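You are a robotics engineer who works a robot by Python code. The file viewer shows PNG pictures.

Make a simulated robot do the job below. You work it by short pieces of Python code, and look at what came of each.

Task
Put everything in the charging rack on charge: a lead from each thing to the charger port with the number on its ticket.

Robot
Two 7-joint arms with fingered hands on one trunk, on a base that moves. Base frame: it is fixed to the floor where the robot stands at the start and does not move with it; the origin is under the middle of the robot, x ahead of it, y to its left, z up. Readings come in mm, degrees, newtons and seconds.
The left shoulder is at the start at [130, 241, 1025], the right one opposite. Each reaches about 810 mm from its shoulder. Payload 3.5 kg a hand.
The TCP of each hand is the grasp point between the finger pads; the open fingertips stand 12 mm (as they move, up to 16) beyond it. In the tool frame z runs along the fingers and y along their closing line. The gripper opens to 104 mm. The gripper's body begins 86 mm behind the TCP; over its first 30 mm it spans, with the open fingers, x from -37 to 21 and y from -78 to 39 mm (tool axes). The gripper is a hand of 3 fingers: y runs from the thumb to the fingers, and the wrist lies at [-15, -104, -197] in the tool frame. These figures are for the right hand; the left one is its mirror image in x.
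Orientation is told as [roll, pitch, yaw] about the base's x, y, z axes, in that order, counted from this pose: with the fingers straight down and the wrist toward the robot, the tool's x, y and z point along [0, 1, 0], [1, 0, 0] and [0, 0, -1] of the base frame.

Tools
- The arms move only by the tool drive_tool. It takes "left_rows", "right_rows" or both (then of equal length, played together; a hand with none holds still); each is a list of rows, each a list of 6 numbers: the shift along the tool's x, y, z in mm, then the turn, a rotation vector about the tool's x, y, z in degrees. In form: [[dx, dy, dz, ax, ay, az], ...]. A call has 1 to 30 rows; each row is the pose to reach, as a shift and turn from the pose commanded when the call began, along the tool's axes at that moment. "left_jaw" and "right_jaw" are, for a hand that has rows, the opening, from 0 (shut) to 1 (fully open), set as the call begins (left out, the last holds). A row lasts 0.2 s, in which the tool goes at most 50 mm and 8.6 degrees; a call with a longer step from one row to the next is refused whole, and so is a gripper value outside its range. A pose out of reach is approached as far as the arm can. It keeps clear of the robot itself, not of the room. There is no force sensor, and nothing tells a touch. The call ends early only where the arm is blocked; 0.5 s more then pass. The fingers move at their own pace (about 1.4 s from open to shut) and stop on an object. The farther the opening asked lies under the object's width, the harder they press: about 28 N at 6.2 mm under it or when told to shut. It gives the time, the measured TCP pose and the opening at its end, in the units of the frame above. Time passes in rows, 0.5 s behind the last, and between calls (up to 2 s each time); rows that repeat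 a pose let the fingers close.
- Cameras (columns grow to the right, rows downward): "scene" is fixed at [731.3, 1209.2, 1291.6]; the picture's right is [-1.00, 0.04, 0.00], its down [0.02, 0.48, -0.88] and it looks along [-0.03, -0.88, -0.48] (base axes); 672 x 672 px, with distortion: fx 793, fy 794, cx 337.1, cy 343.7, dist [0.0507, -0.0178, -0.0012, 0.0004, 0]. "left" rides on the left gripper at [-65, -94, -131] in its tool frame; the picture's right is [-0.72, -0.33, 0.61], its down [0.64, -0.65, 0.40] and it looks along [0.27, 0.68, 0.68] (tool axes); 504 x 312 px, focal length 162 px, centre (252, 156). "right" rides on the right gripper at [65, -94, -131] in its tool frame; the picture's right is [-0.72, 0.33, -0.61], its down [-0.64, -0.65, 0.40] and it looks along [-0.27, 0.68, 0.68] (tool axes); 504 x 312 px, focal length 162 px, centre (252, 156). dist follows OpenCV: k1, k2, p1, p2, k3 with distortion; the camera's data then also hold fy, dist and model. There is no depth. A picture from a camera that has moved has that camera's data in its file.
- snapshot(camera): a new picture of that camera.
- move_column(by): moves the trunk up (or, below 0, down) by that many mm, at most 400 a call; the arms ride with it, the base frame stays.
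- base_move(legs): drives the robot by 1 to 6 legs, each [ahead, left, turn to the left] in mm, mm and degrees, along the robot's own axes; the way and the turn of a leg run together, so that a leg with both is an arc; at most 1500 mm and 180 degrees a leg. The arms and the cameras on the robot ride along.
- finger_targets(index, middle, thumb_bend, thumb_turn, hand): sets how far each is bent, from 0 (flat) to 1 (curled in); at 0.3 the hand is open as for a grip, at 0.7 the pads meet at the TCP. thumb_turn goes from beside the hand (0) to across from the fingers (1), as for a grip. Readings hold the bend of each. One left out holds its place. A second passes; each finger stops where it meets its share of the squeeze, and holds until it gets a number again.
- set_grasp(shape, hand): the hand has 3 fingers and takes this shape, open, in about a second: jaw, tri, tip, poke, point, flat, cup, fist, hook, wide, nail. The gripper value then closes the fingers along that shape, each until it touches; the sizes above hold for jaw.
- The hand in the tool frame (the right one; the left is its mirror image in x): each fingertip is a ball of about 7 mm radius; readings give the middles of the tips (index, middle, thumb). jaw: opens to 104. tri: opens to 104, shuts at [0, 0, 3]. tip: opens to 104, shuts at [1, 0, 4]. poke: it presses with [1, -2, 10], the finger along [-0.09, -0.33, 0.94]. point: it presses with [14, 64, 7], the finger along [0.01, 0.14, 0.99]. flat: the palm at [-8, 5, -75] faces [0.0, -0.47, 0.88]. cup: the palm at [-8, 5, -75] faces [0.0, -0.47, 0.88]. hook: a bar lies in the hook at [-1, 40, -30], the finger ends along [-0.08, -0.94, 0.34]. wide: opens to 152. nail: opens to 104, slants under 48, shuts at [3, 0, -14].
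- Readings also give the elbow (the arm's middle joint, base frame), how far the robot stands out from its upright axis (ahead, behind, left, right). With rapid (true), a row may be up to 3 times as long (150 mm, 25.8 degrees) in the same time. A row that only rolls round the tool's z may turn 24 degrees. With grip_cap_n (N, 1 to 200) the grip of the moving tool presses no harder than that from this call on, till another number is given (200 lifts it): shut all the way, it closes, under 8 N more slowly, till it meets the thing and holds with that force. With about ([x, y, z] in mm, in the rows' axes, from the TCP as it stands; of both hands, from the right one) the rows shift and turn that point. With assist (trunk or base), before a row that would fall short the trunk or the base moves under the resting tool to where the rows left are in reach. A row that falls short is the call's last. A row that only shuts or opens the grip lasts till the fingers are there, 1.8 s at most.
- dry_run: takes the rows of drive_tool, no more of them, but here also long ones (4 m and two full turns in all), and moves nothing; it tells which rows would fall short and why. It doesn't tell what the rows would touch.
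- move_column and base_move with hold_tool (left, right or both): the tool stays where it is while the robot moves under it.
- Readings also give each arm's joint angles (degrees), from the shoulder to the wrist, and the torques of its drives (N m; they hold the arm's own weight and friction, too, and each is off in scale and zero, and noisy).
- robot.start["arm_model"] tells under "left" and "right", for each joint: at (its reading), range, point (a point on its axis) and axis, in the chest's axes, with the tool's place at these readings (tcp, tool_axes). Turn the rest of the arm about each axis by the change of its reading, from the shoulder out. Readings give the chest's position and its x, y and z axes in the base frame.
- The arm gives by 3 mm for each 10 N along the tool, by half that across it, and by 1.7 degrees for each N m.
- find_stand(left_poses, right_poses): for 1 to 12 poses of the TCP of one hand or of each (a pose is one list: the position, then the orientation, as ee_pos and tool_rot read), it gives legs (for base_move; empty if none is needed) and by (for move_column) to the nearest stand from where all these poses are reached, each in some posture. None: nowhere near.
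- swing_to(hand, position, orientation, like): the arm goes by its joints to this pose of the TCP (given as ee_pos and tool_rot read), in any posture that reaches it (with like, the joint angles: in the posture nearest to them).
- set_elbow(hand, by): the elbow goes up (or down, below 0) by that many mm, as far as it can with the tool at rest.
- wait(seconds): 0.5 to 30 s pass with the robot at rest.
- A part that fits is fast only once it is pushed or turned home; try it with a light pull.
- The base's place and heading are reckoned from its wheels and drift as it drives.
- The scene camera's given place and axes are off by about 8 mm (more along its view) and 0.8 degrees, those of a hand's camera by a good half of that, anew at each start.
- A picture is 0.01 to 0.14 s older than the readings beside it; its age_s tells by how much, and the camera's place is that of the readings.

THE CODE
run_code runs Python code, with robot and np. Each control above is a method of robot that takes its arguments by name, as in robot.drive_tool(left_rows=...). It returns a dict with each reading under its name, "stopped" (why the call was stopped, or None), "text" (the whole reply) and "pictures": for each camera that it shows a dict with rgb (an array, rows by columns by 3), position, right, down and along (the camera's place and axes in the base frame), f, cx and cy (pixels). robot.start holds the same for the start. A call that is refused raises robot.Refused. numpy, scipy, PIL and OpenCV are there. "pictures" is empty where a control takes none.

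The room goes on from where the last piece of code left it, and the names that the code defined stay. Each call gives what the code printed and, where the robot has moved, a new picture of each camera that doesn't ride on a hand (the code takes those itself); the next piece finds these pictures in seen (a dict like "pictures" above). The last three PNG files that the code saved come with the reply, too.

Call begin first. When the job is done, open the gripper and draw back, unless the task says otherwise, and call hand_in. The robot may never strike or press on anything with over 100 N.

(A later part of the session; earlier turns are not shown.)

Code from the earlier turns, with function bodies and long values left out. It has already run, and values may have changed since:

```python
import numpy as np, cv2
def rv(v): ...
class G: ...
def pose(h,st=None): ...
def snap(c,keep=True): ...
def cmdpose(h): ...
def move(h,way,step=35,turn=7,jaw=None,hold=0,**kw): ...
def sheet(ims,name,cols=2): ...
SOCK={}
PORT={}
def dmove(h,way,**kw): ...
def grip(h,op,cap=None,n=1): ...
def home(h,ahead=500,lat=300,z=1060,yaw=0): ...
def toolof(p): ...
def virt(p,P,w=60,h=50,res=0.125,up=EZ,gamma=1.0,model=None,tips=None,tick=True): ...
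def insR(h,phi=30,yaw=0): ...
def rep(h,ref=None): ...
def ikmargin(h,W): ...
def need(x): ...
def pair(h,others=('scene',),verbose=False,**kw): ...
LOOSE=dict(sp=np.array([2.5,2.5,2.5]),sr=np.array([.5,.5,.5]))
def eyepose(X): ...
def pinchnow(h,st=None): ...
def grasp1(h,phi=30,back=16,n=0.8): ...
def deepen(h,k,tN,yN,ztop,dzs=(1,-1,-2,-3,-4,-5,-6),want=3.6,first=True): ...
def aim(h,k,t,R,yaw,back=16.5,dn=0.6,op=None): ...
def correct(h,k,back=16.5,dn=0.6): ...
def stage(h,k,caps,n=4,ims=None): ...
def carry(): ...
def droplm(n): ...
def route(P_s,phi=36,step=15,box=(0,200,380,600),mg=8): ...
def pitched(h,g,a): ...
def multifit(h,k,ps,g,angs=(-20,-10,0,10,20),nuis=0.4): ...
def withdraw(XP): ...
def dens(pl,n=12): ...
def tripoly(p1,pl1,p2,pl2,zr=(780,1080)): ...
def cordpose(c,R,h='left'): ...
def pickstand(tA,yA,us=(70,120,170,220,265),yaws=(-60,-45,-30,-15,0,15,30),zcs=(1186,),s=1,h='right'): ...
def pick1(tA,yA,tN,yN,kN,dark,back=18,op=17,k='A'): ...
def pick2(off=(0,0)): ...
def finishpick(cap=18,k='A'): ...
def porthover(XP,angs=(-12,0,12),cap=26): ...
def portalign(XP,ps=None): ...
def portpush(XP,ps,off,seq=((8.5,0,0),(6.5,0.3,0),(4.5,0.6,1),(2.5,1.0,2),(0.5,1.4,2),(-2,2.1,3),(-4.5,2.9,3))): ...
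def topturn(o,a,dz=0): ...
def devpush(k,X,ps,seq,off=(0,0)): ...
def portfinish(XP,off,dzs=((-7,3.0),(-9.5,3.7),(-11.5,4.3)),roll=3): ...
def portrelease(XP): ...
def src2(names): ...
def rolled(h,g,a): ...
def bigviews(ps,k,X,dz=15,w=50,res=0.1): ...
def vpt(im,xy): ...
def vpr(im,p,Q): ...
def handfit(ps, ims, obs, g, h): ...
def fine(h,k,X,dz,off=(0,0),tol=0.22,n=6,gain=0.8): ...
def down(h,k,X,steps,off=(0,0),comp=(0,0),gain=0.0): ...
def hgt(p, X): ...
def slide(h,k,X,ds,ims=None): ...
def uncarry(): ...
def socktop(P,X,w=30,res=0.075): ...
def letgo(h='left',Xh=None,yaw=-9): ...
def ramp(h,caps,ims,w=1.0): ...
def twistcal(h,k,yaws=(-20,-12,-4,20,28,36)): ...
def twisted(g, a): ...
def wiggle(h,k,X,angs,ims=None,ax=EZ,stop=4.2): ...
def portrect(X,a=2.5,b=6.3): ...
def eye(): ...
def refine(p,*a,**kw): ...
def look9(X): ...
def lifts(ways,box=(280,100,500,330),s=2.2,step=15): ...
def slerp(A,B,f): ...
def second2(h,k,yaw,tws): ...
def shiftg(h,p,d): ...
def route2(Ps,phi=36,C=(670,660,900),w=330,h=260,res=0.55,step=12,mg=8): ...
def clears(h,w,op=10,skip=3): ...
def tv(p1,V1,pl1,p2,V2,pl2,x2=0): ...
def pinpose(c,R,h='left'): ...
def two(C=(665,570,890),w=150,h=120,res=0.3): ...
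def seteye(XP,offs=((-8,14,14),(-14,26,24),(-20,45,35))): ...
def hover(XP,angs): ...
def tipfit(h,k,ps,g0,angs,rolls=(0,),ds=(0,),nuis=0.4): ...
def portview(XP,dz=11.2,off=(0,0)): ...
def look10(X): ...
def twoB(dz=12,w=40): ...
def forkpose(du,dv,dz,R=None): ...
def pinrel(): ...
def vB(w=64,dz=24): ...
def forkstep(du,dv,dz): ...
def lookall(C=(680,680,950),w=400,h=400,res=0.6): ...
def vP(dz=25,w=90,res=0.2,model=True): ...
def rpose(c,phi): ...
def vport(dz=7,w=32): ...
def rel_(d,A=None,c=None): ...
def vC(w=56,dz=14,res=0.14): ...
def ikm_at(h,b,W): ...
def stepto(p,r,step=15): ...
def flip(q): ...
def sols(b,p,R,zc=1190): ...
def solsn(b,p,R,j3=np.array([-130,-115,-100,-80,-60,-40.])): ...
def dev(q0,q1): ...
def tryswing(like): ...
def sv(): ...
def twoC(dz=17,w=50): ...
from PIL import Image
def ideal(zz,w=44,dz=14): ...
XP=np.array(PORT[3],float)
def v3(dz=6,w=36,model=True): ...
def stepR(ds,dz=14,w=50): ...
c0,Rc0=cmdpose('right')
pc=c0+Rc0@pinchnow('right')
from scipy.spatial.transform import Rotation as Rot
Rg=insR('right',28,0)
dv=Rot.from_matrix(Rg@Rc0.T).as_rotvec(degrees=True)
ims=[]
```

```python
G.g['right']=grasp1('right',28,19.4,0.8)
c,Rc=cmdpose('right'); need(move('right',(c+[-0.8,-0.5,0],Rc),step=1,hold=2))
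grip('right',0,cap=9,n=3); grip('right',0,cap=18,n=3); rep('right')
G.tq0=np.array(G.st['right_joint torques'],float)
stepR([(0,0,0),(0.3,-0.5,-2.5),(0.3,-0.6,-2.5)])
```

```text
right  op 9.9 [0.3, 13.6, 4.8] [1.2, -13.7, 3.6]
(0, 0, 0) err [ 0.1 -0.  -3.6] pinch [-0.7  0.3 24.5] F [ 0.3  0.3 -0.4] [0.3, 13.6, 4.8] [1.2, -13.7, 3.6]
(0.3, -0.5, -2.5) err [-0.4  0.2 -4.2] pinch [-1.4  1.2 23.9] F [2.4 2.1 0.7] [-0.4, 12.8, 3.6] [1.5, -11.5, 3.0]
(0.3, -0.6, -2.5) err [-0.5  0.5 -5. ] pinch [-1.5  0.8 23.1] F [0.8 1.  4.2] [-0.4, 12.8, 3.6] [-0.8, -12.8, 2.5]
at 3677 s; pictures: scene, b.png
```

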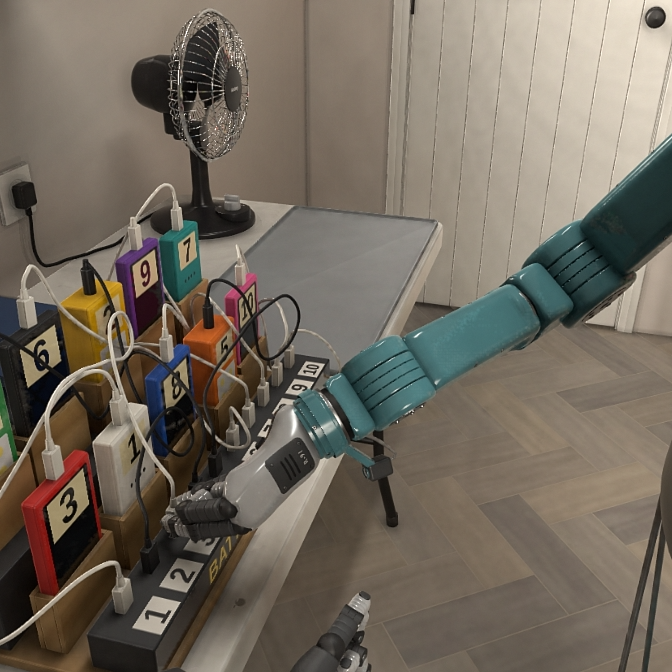

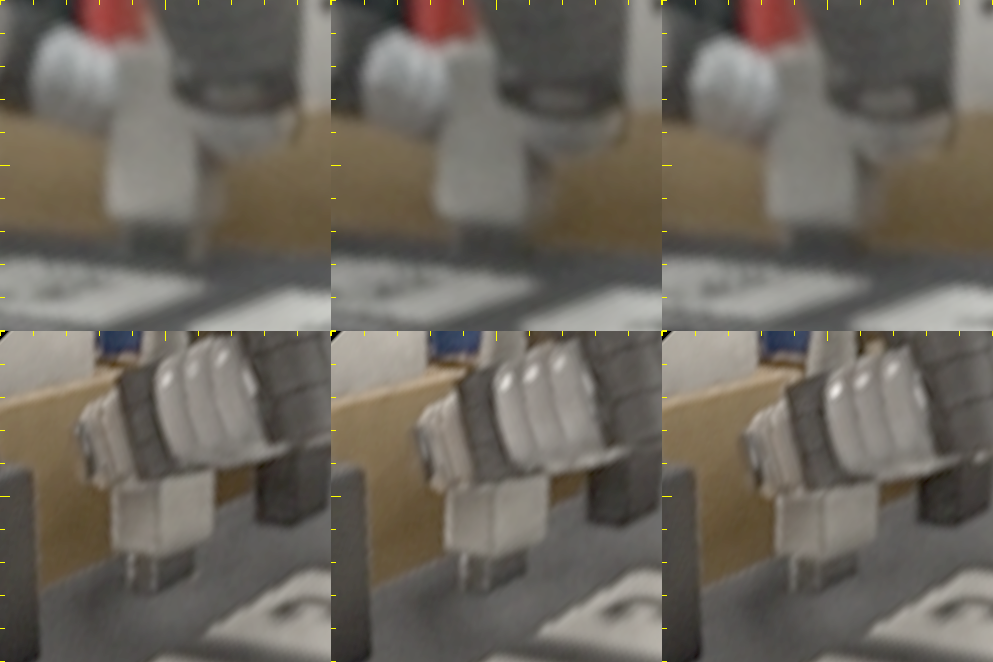

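```python
stepR([(0.3,-0.8,-2.5),(0.3,-0.7,-2.5),(0.2,-0.6,-2.5)])
```

```text
(0.3, -0.8, -2.5) err [-0.9  0.8 -6.3] pinch [-2.   1.1 21.8] F [0.6 2.  6.3] [-0.4, 12.8, 3.6] [-0.8, -12.8, 2.5]
(0.3, -0.7, -2.5) err [-0.7 -0.6 -9.1] pinch [-1.7  0.3 19. ] F [-1.3  0.7  7.7] [-0.4, 12.8, 3.6] [0.7, -11.7, 2.9]
(0.2, -0.6, -2.5) err [ -0.6  -0.3 -10.3] pinch [-1.7  0.8 17.8] F [-0.1  1.8  8.9] [0.6, 13.3, 4.0] [0.7, -11.7, 2.9]
at 3681 s; pictures: scene, b.png
```

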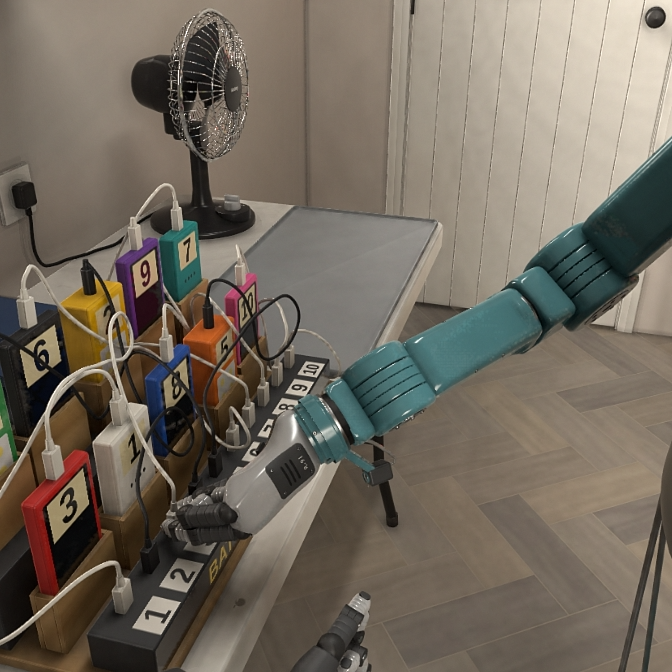

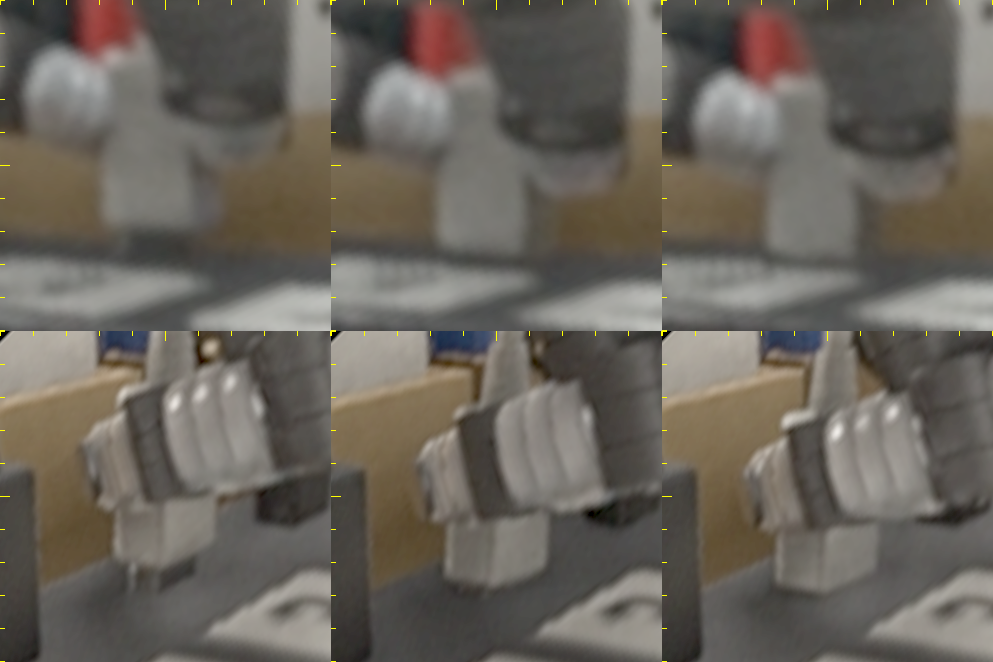

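```python
grip('right',0,cap=24,n=2)
stepR([(0.3,-0.6,-2.5),(0.2,-0.5,-2.5),(0.2,-0.4,-2.0)],dz=8,w=36)
```

```text
(0.3, -0.6, -2.5) err [ -0.6  -0.4 -10.9] pinch [-1.7  0.7 17.2] F [1.3 4.2 9.3] [-0.4, 12.5, 3.4] [-0.6, -11.1, 3.1]
(0.2, -0.5, -2.5) err [ -0.3  -0.  -11.8] pinch [-1.5  0.9 16.3] F [-1.   2.6 13.3] [-0.4, 12.5, 3.4] [-0.6, -11.1, 3.1]
(0.2, -0.4, -2.0) err [ -0.1  -0.3 -15. ] pinch [-1.3  1.  13.1] F [-1.6  2.2 11.5] [-0.4, 12.5, 3.4] [-2.5, -10.3, 1.6]
at 3686 s; pictures: scene, b.png
```

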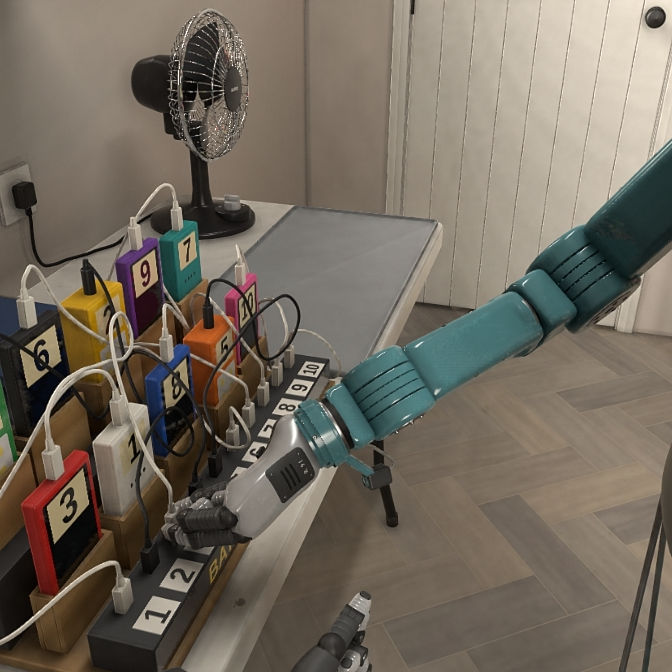

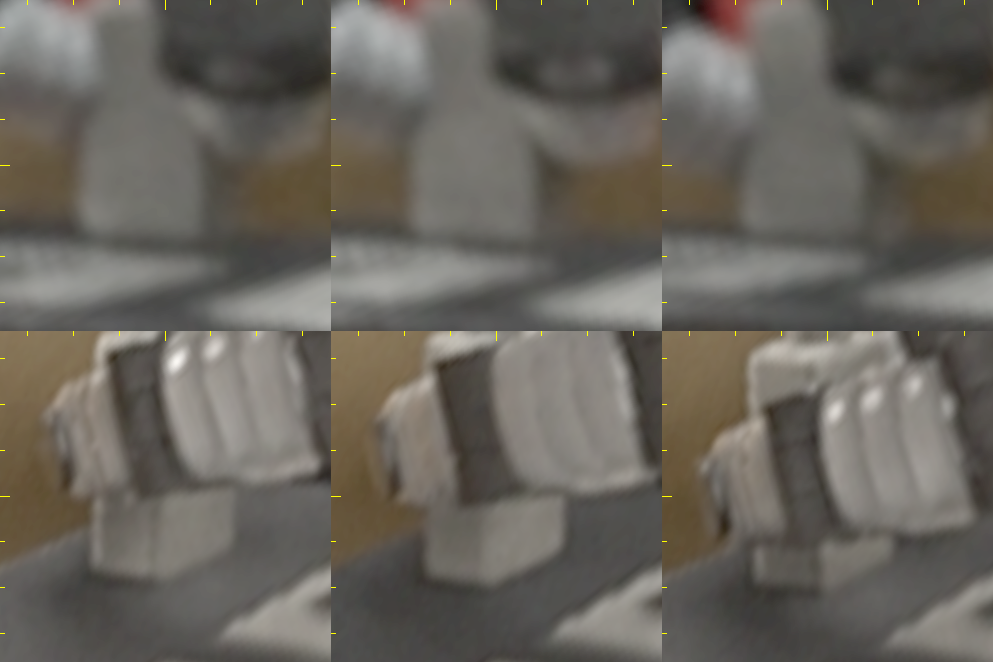

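```python
stepR([(-0.8,2.2,7),(-0.4,1.4,4),(-0.2,0.7,2),(-0.1,0.5,2)],dz=8,w=36)
```

```text
(-0.8, 2.2, 7) err [ -0.8  -0.7 -13.2] pinch [-1.8  0.7 14.9] F [-0.6  0.9  4.7] [1.2, 13.2, 3.5] [-0.8, -11.3, 2.8]
(-0.4, 1.4, 4) err [ -0.8  -0.8 -12. ] pinch [-1.6  0.6 16.1] F [ 1.4  2.4 -0.8] [1.2, 13.2, 3.5] [0.2, -11.6, 2.1]
(-0.2, 0.7, 2) err [ -0.4  -1.1 -11.1] pinch [-1.2  0.8 17. ] F [-2.2 -0.8 -3.3] [0.4, 13.2, 4.6] [1.0, -10.9, 3.9]
(-0.1, 0.5, 2) err [ -0.3  -0.8 -10. ] pinch [-1.   1.1 18.1] F [ 2.6  0.9 -9.6] [1.3, 13.5, 4.4] [0.7, -10.9, 3.1]
at 3693 s; pictures: scene, b.png
```

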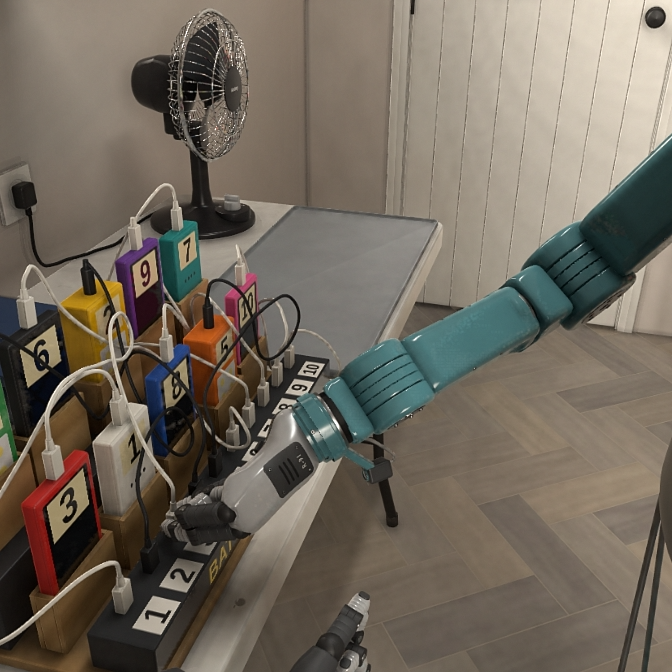

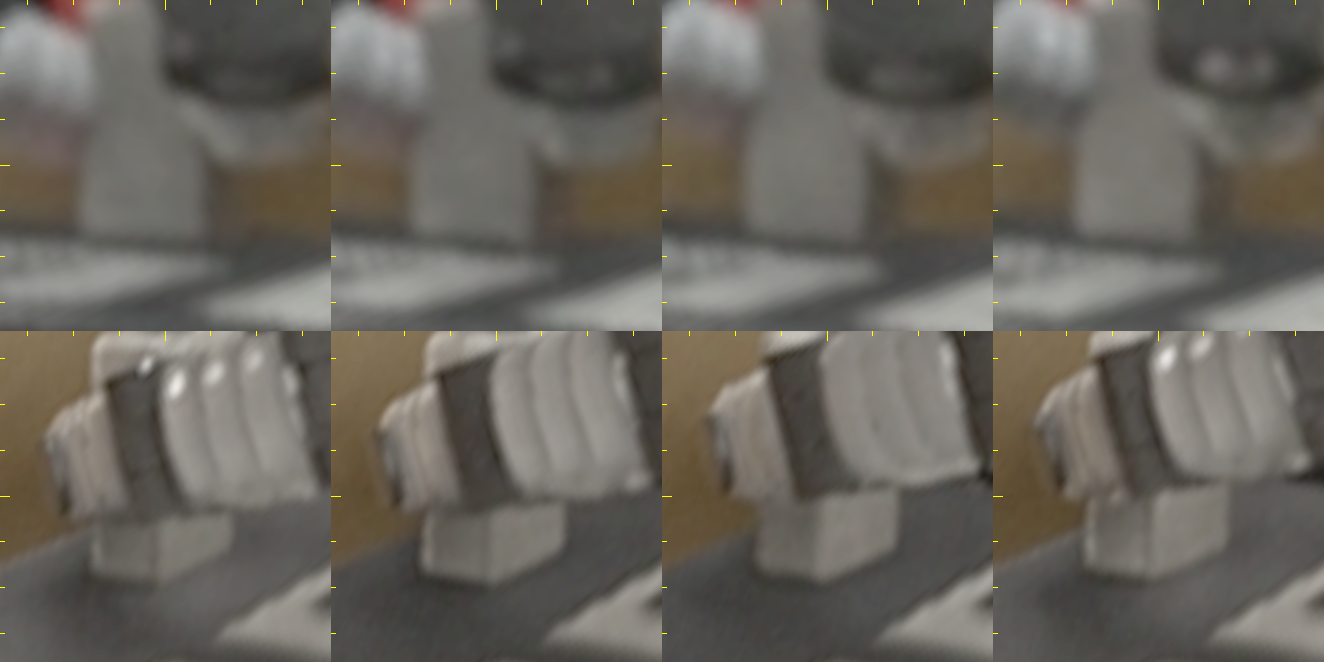

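```python
stepR([(0.6,-2.2,-7),(0.6,-2.0,-6.5),(-0.6,2.0,6.5),(-0.3,1.0,2.5)],dz=8,w=36)
```

```text
(0.6, -2.2, -7) err [  0.1  -0.8 -12.5] pinch [-0.8  0.8 15.6] F [-1.7  0.3  3.4] [1.3, 13.5, 4.4] [-1.1, -11.3, 2.6]
(0.6, -2.0, -6.5) err [ -0.1  -0.7 -14.1] pinch [-1.2  1.  14. ] F [1.8 4.9 8.9] [0.2, 13.2, 5.7] [-2.4, -10.2, 2.4]
(-0.6, 2.0, 6.5) err [ -0.2  -0.9 -12.7] pinch [-1.2  0.3 15.4] F [-0.2  2.1  3.2] [0.2, 13.2, 5.7] [-0.6, -11.6, 3.4]
(-0.3, 1.0, 2.5) err [ -0.3  -0.9 -12.2] pinch [-1.2  0.4 15.9] F [-0.1  1.9  0.7] [0.2, 13.2, 5.7] [-0.6, -11.6, 3.4]
at 3701 s; pictures: scene, b.png
```

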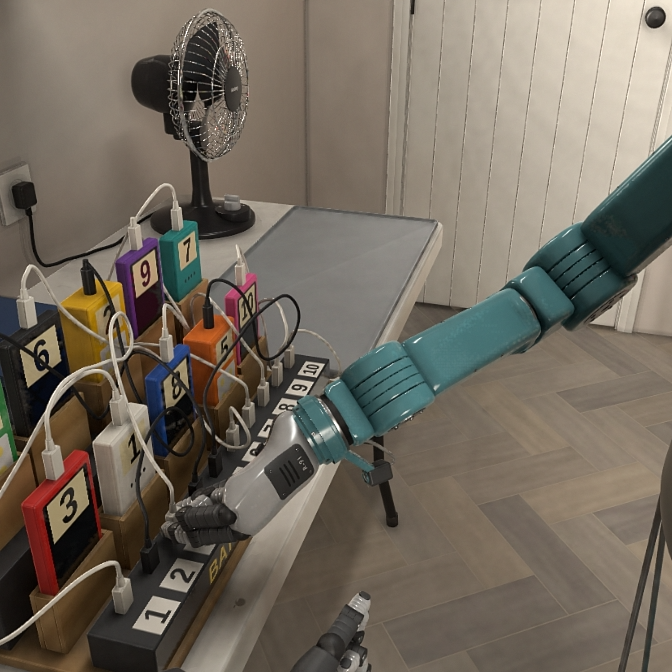

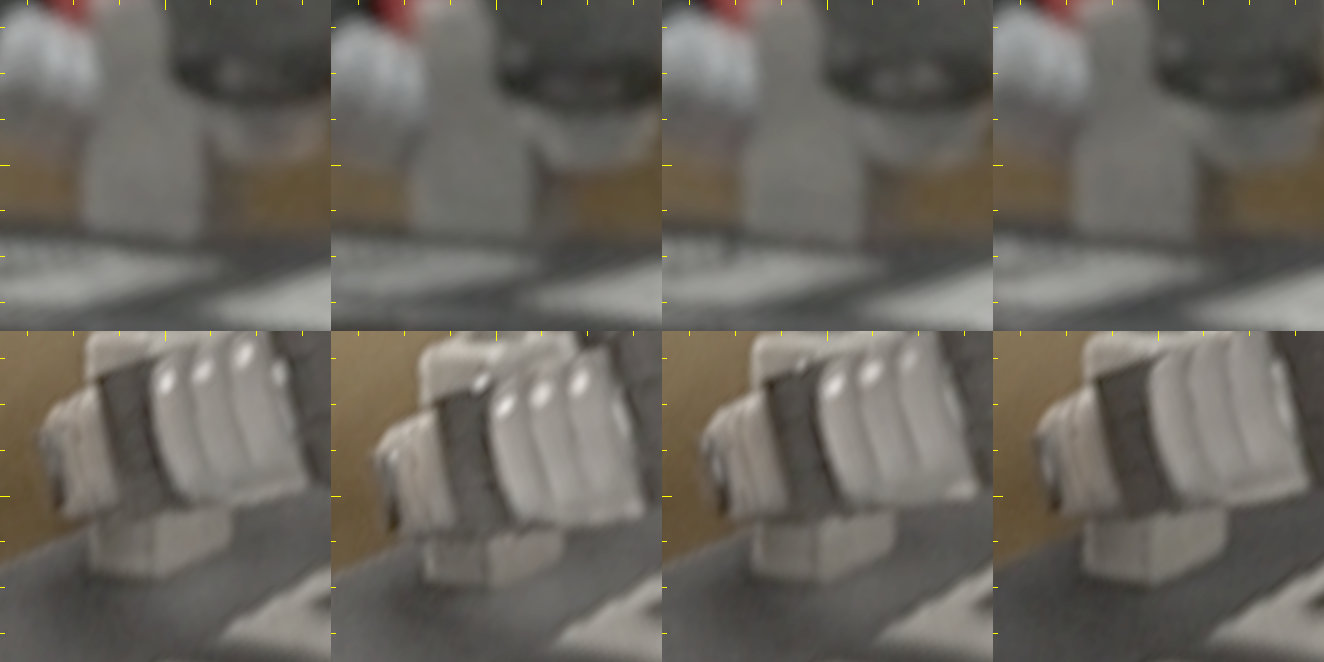

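```python
grip('right',19,cap=200,n=5); rep('right')
c,Rc=cmdpose('right'); need(move('right',(c+[-14,0,4],Rc),step=4,hold=1)); need(move('right',(c+[-32,0,10],Rc),step=6,hold=1))
need(move('right',(c+[-60,0,35],Rc),step=10,hold=2))
ps=pair('right',('left',),**LOOSE); sc=snap('scene')
sheet([virt(p,XP+[0,0,20],130,90,0.2,gamma=0.6) for p in list(ps)+[sc]],'b.png',2)
G.done.append(3) if isinstance(G.done,list) else G.done.add(3); G.useeye=False; print(G.done)
```

```text
right  op 19.5 [0.5, 17.1, 4.0] [0.0, -16.9, 3.2]
[1, 6, 4, 2, 7, 9, 8, 10, 5, 3]
at 3707 s; pictures: scene, b.png
```

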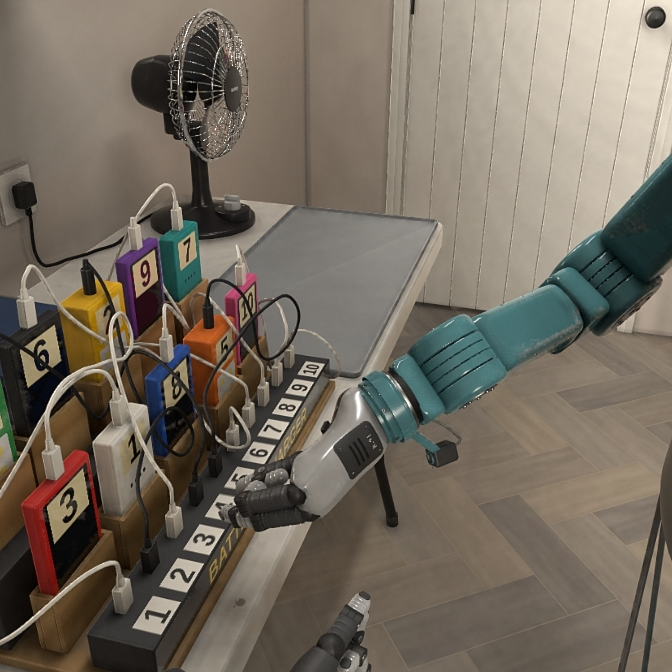

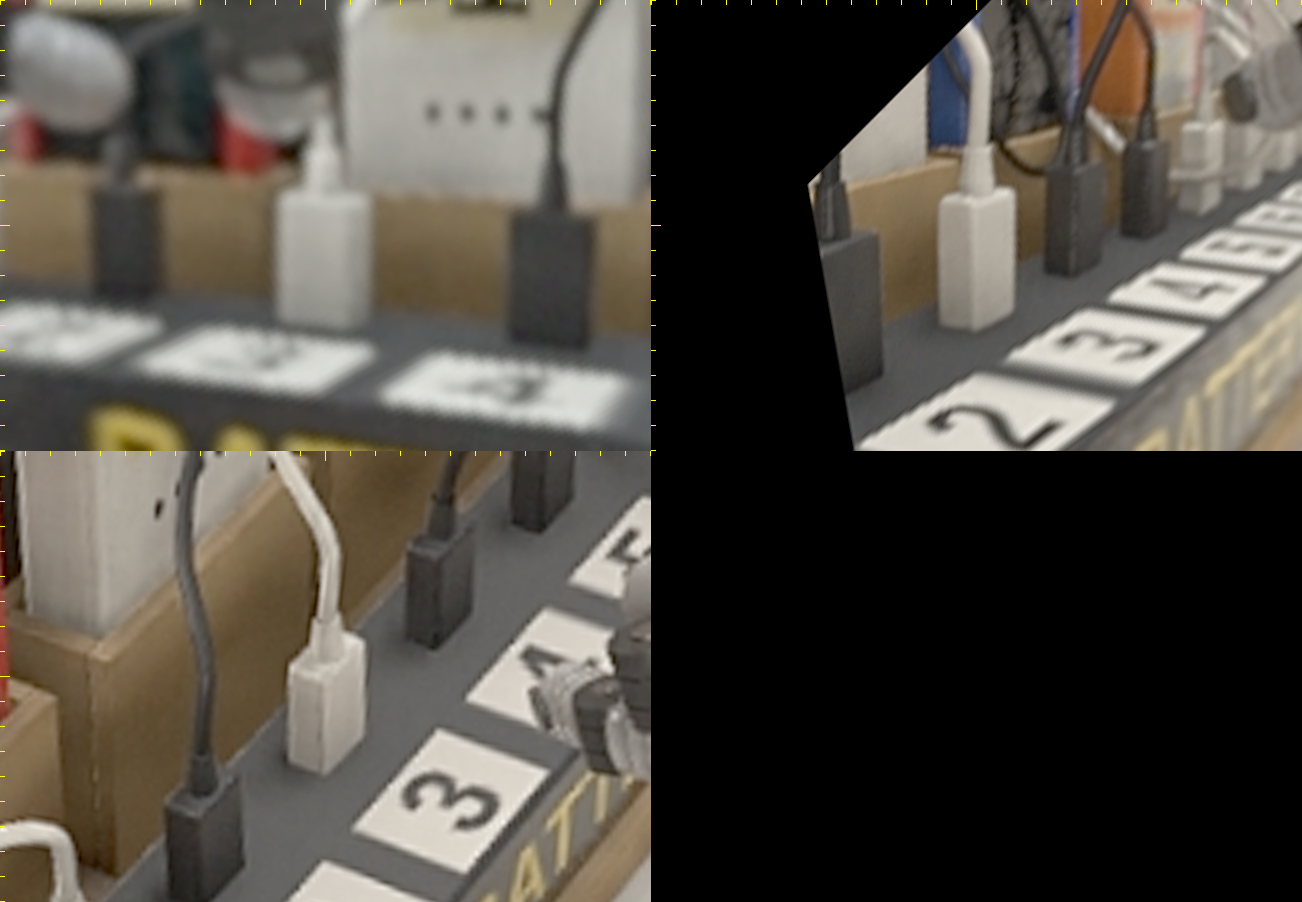

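```python
c,Rc=cmdpose('right'); need(dmove('right',(c+[-60,-20,130],Rc),step=20,hold=1))
home('right',z=1180,ahead=500,lat=280)
pe,Re=eyepose(XP); need(dmove('left',(pe+[-40,150,40],Re),step=25))
sc=snap('scene')
from PIL import ImageDraw
def lab(im,t):
    im=im.copy(); ImageDraw.Draw(im).text((4,4),t,fill=(255,255,0)); return im
sheet([lab(virt(sc,np.array(PORT[n])+[0,0,14],50,56,0.18,gamma=0.6),'port %d'%n) for n in range(1,11)],'a.png',5)
sheet([lab(virt(sc,np.array(SOCK[n])+[0,0,14],50,56,0.18,gamma=0.6),'dev %d'%n) for n in range(1,11)],'b.png',5)
print({n:np.round(SOCK[n],1) for n in range(1,11)})
```

```text
{1: array([675.1, 859.4, 889.7]), 2: array([752.1, 763.2, 964.8]), 3: array([675.1, 955.6, 901.8]), 4: array([752.1, 955.6, 965.2]), 5: array([675.1, 666.9, 891.3]), 6: array([752.1, 859.4, 975. ]), 7: array([752.1, 570.7, 962.4]), 8: array([675.1, 763.2, 901.7]), 9: array([752.4, 667. , 974.7]), 10: array([675.1, 570.7, 901.1])}
at 3710 s; pictures: scene, a.png, b.png
```

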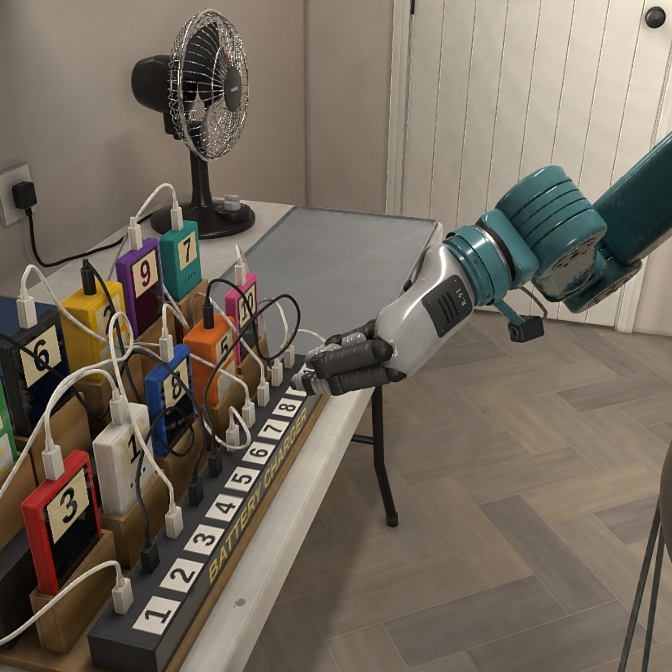

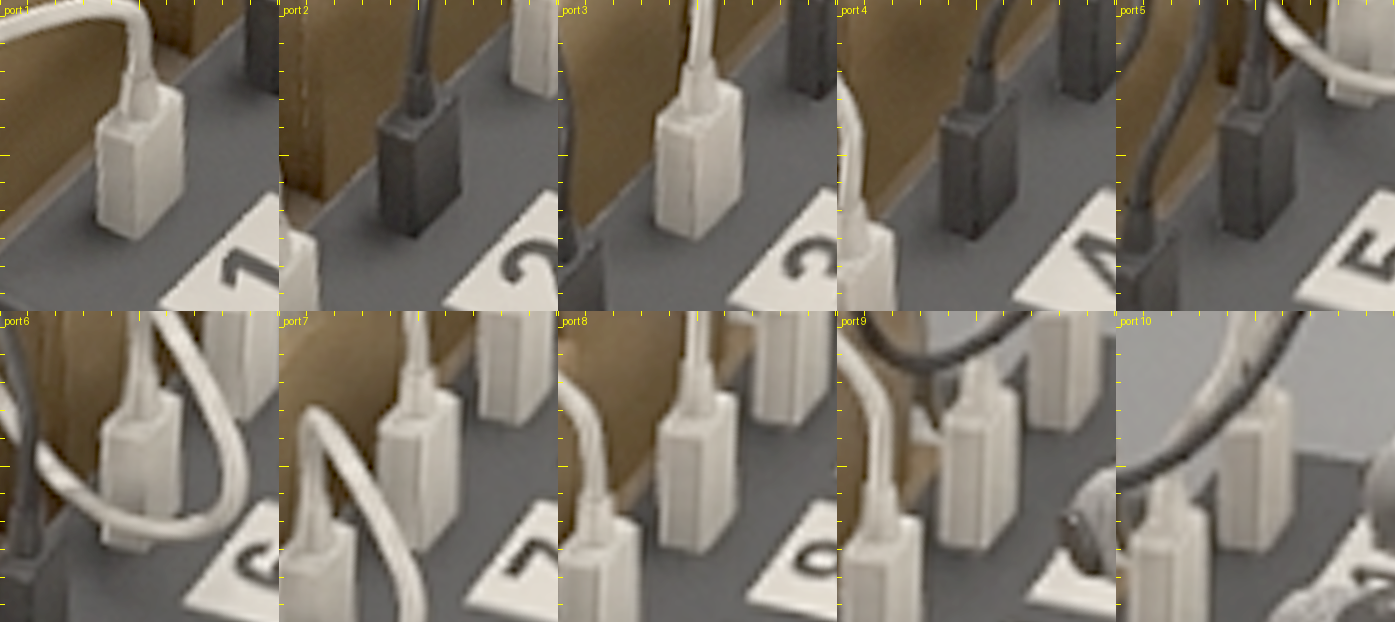

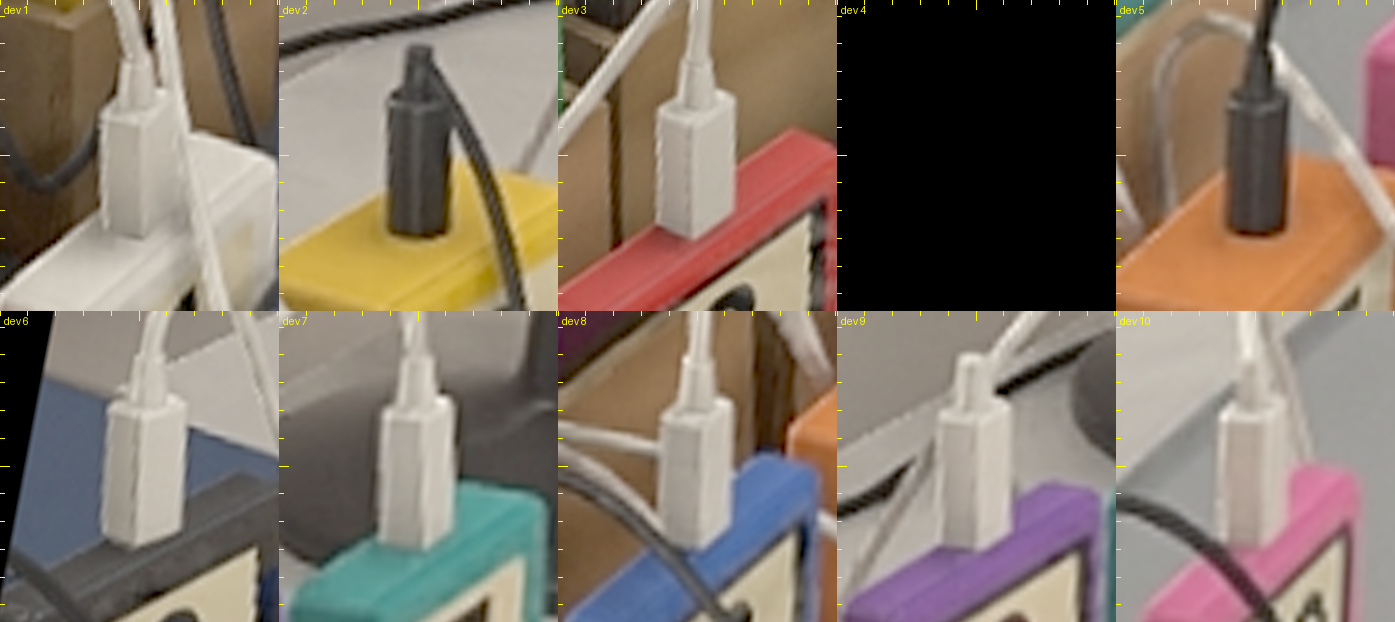

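```python
print(cmdpose('right')[0],cmdpose('left')[0],G.st['right_joint angles'],G.st['left_joint angles'])
c,Rc=cmdpose('right'); print(dmove('right',(c+[-30,-200,160],insR('right',36,0)),step=25,hold=1))
for n in (4,6):
    Xs=np.array(SOCK[n]); R=insR('left',30,0); w=(Xs+[-120,-20,-5],R); print(n,clears('left',w),ikmargin('left',[w]))
def camat(h,w):
    off=np.array([-65,-94,-131.]) if h=='left' else np.array([65,-94,-131.]); al=np.array([0.27,0.68,0.68]) if h=='left' else np.array([-0.27,0.68,0.68])
    return (w[0]+w[1]@off).round(0),(w[1]@al).round(2)
print(camat('left',(np.array(SOCK[4])+[-120,-20,-5],insR('left',30,0))),camat('left',(np.array(SOCK[4])+[-60,60,15],insR('left',30,-40))))
```

```text
[496.46 855.63 972.01] [ 402.35 1055.09  812.77] [38.5, 19.4, -63.5, 131.4, -0.7, -67.9, -32.4] [34.7, 60.8, -68.5, 76.4, 146.7, -67.3, 49.8]
DRY right hand would fall short: row 1 (row 1: joint 4 at its end (1 is at the shoulder); short by 172.0 mm and 5.0 degrees; the last pose is in reach with the trunk moved by -150.0 mm; with assist the robot looks for a place from which the rows are in reach)
False
4 {} [25.]
6 {'cord5': (-3, 3)} [25.]
(array([ 486., 1030.,  969.]), array([ 0.72, -0.68, -0.11])) (array([ 641., 1181.,  989.]), array([ 0.12, -0.99, -0.11]))
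at 3710 s; pictures: scene
```

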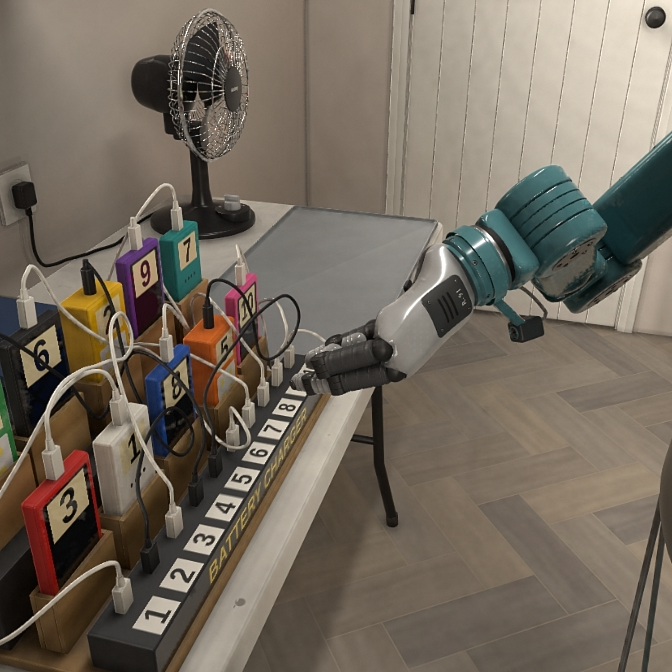

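```python
pe,Re=eyepose(XP)
w1=(np.array([470,1080,930.]),Re); w2=(np.array([575,1015,940.]),Re)
print(ikmargin('left',[w1,w2]),clears('left',w1),clears('left',w2),camat('left',w2))
ok=dmove('left',w1,step=20) and dmove('left',w2,step=15,hold=2); print(ok)
L=snap('left'); refine(L,verbose=True,**LOOSE)
Image.fromarray(L['rgb']).resize((1008,624)).save('a.png')
sheet([lab(virt(L,np.array(SOCK[n])+[0,0,14],60,60,0.16,gamma=0.6),'dev %d'%n) for n in (4,6,2,9,7,3,1,8)],'b.png',4)
```

```text
[23.61 24.22] {} {'port1': (8, 6)} (array([ 657., 1155., 1002.]), array([-0.36, -0.79, -0.5 ]))
NOT CLEAR (8, 'port1', 6)
False
left dx [ 1.5  -1.22 -1.34 -0.06 -0.17  0.12] lm 8/8 med 0.08
at 3712 s; pictures: scene, a.png, b.png
```

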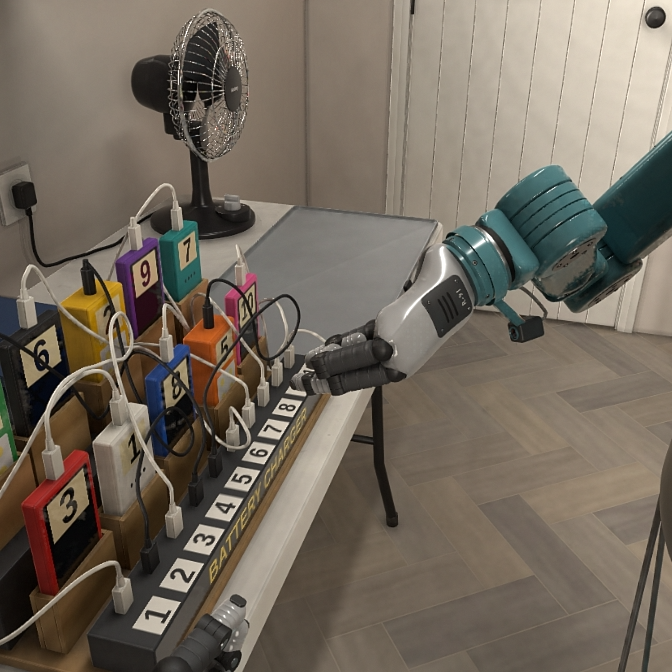

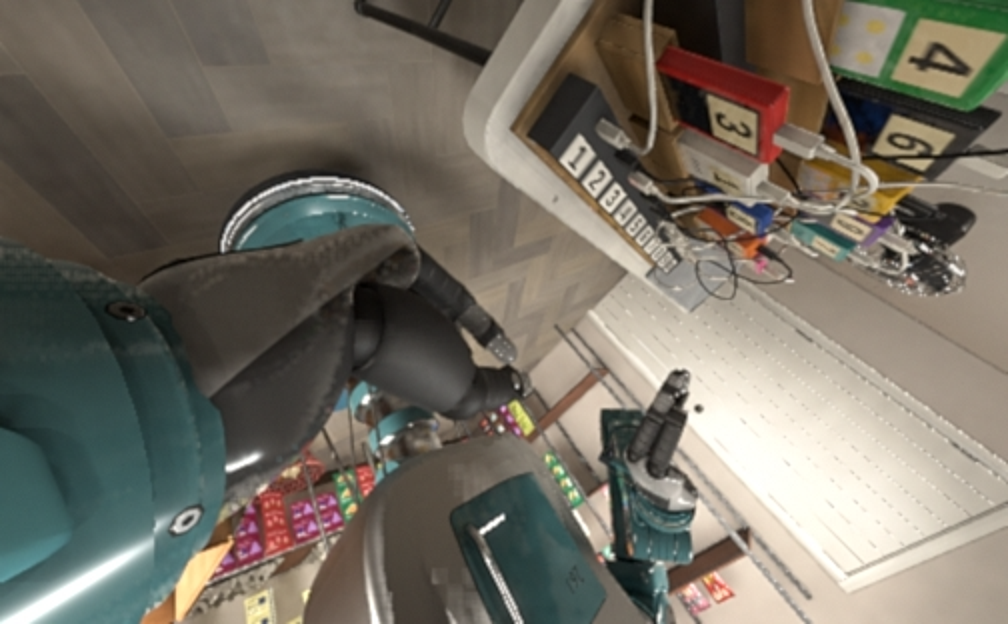

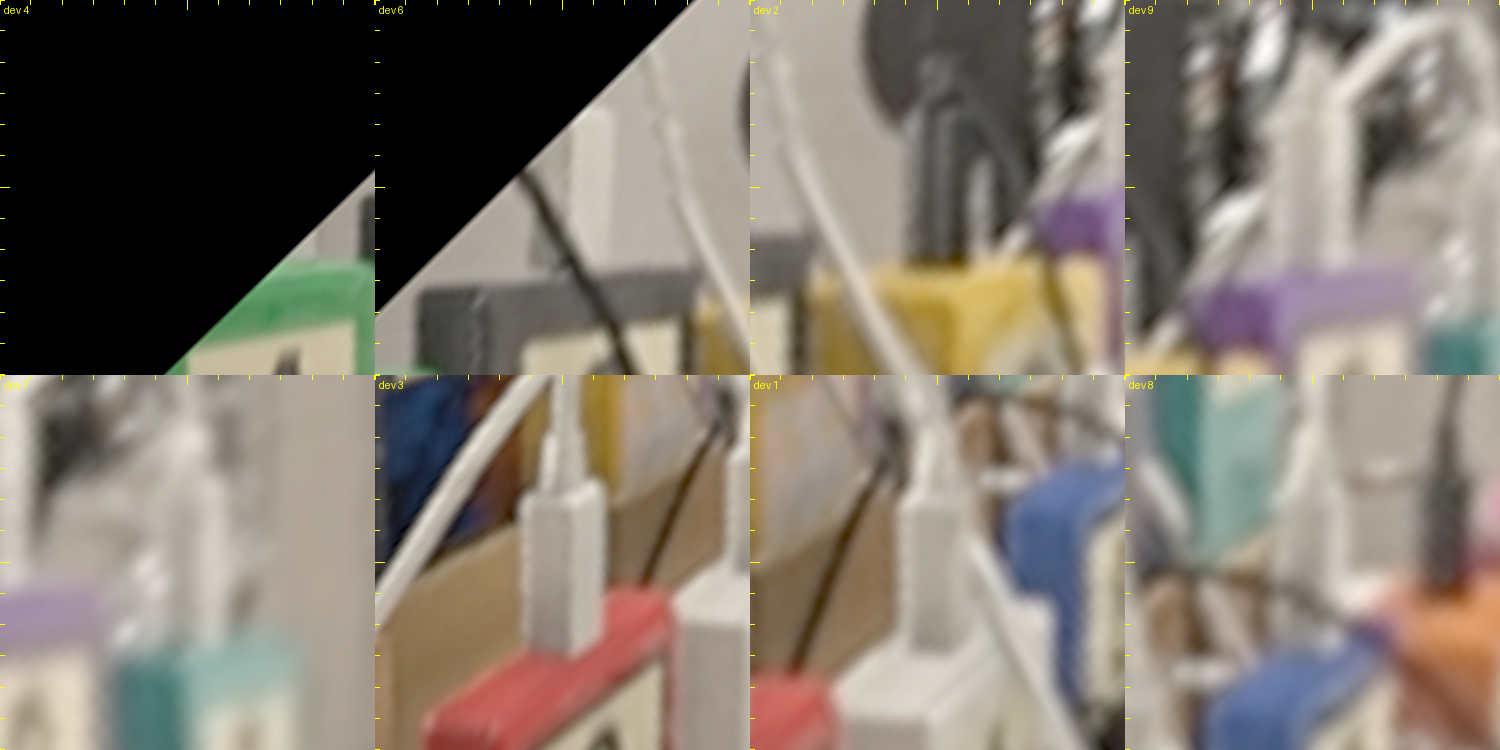

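```python
off=np.array([-65,-94,-131.])
for yaw,cam in ((25,(600,1170,1000)),(25,(590,1170,1005)),(30,(580,1160,1000))):
    R=rv(np.array([0,0,yaw],float))@Re; w=(np.array(cam,float)-R@off,R); print(w[0].round(),ikmargin('left',[w]),clears('left',w))
R=rv(np.array([0,0,30.]))@Re; w=(np.array((580,1160,1000),float)-R@off,R)
ok=dmove('left',w,step=15,hold=2); print(ok)
L=snap('left'); refine(L,verbose=True,**LOOSE)
Image.fromarray(L['rgb']).resize((1008,624)).save('a.png')
sheet([lab(virt(L,np.array(SOCK[n])+[0,0,14],60,60,0.16,gamma=0.6),'dev %d'%n) for n in (4,6,2,9,7,3,1,8)],'b.png',4)
```

```text
[ 584. 1008.  938.] [25.] {'port1': (17, 6)}
[ 574. 1008.  943.] [25.] {'port1': (28, 6)}
[579. 998. 938.] [25.] {'port1': (26, 6)}
True
left dx [ 1.38  0.47 -0.85  0.21 -0.26  0.16] lm 2/2 med 0.01
at 3715 s; pictures: scene, a.png, b.png
```

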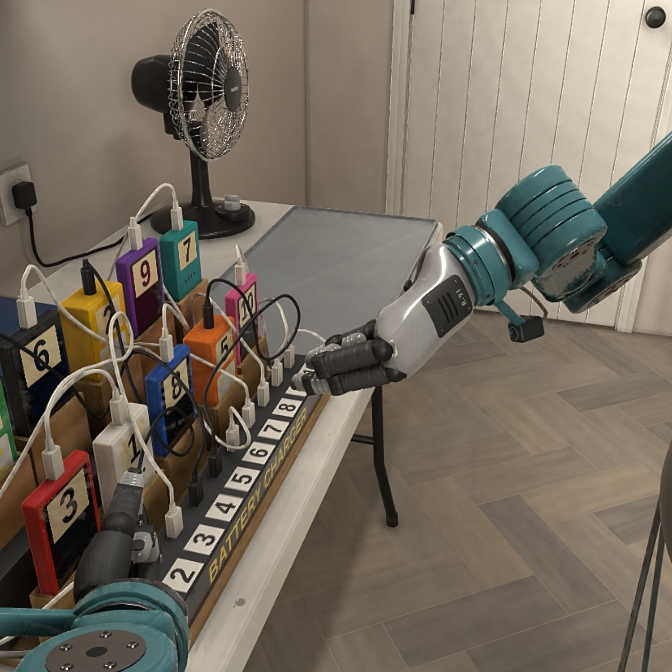

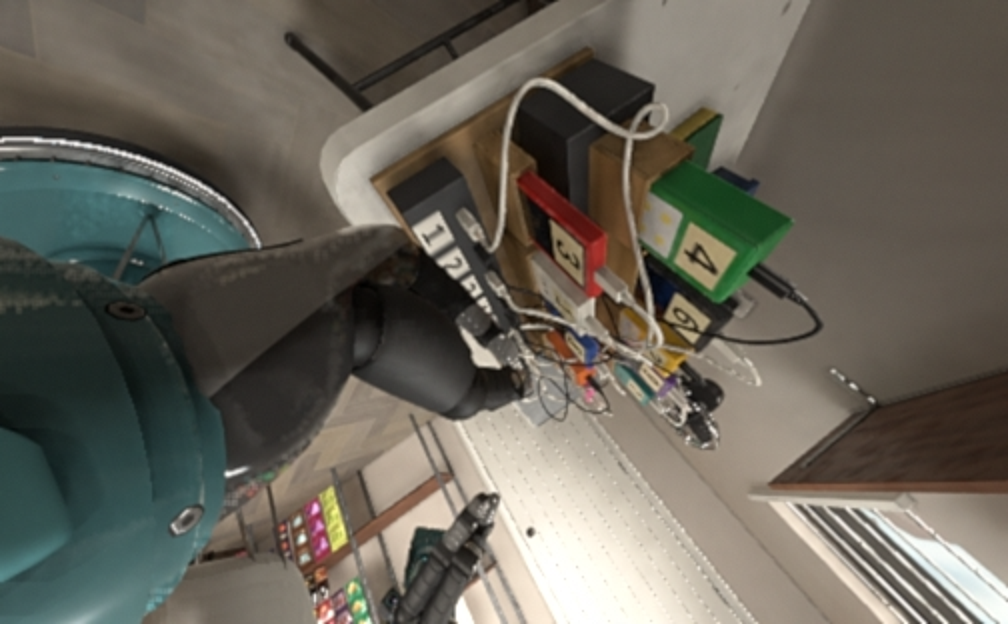

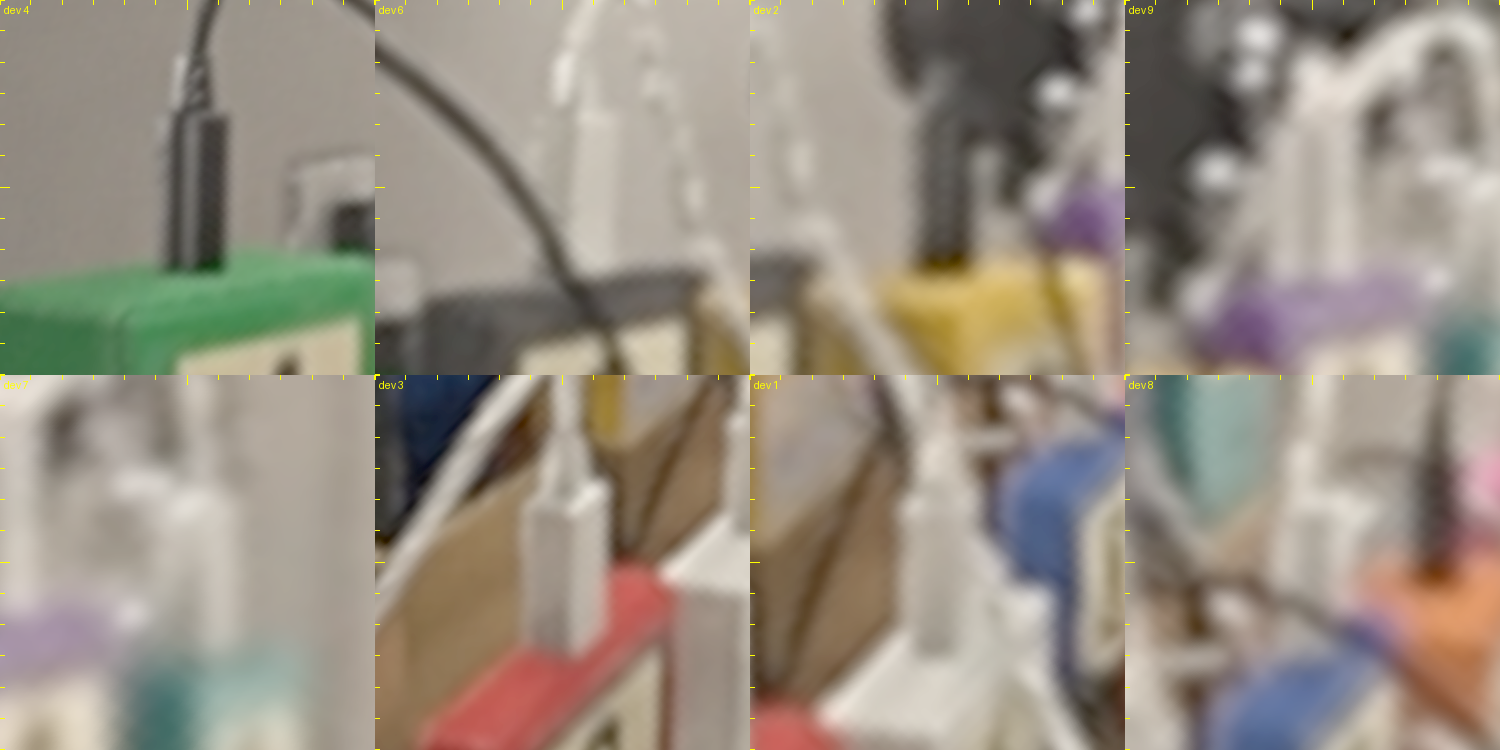

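```python
print(dmove('left',w1,step=15,hold=1))
for P_,phi in (((500,760,985),30),((500,640,1010),33),((490,560,1060),36)):
    w=(np.array(P_,float),insR('right',phi,0)); print(ikmargin('right',[w]),clears('right',w))
    if not dmove('right',w,step=20,hold=1): break
print(cmdpose('right')[0],cmdpose('left')[0],G.st['right_joint angles'])
```

```text
True
[4.15] {}
[-0.12] {}
DRY right hand would fall short: row 1 (row 1: joint 4 at its end (1 is at the shoulder); short by 72.0 mm and 2.0 degrees; another posture of the arm reaches the last pose; with assist the robot looks for a place from which the rows are in reach)
[500. 760. 985.] [ 470. 1080.  930.] [37.9, 39.4, -54.0, 141.5, 13.9, -61.0, -31.9]
at 3719 s; pictures: scene
```

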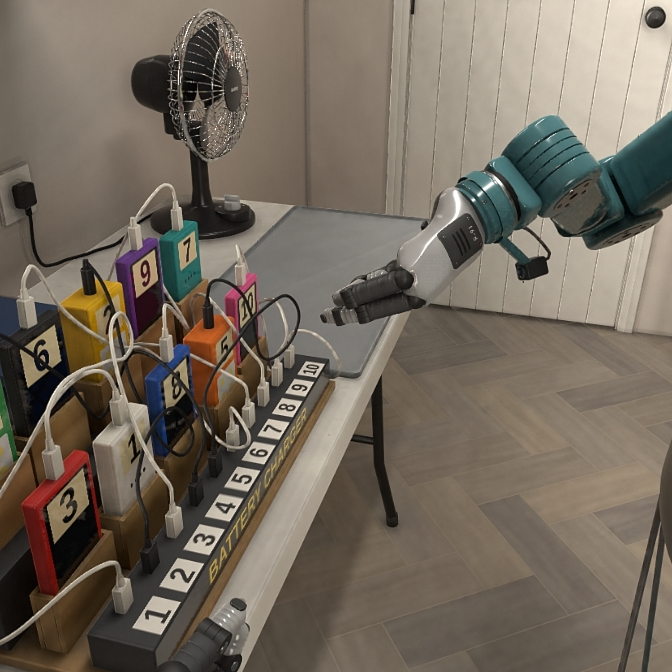

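```python
L=snap('left'); Rr=snap('right'); print(G.st['stands out'],G.st['robot x, y, heading'],G.st['trunk travel left (down, up)'])
def floorview(p,u0=-1300,u1=700,v0=-200,v1=1800,res=3):
    U,V=np.meshgrid(np.arange(u1,u0,-res),np.arange(v1,v0,-res),indexing='ij'); P=np.stack([U,V,np.zeros_like(U)],-1).astype(float)-p['position']
    x=P@p['right']; y=P@p['down']; z=P@p['along']; zz=np.where(z>1,z,1e-3)
    import cv2
    return Image.fromarray(cv2.remap(p['rgb'],(p['cx']+p['f']*x/zz).astype('f4'),(p['cy']+p['f']*y/zz).astype('f4'),cv2.INTER_LINEAR))
im=floorview(L); d=ImageDraw.Draw(im)
for u in range(-1200,700,200): d.line([(0,(700-u)/3),(20,(700-u)/3)],fill='yellow'); d.text((22,(700-u)/3-5),str(u),fill='yellow')
d.ellipse([(1800-823-8)/3,(700-55-8)/3,(1800-823+8)/3,(700-55+8)/3],outline='red')
im.save('a.png'); Image.fromarray(L['rgb']).resize((1008,624)).save('b.png')
```

```text
[517.0, 240.0, 571.0, 487.0] [295.3, 764.0, -15.9] [-295.0, 459.0]
at 3719 s; pictures: a.png, b.png
```

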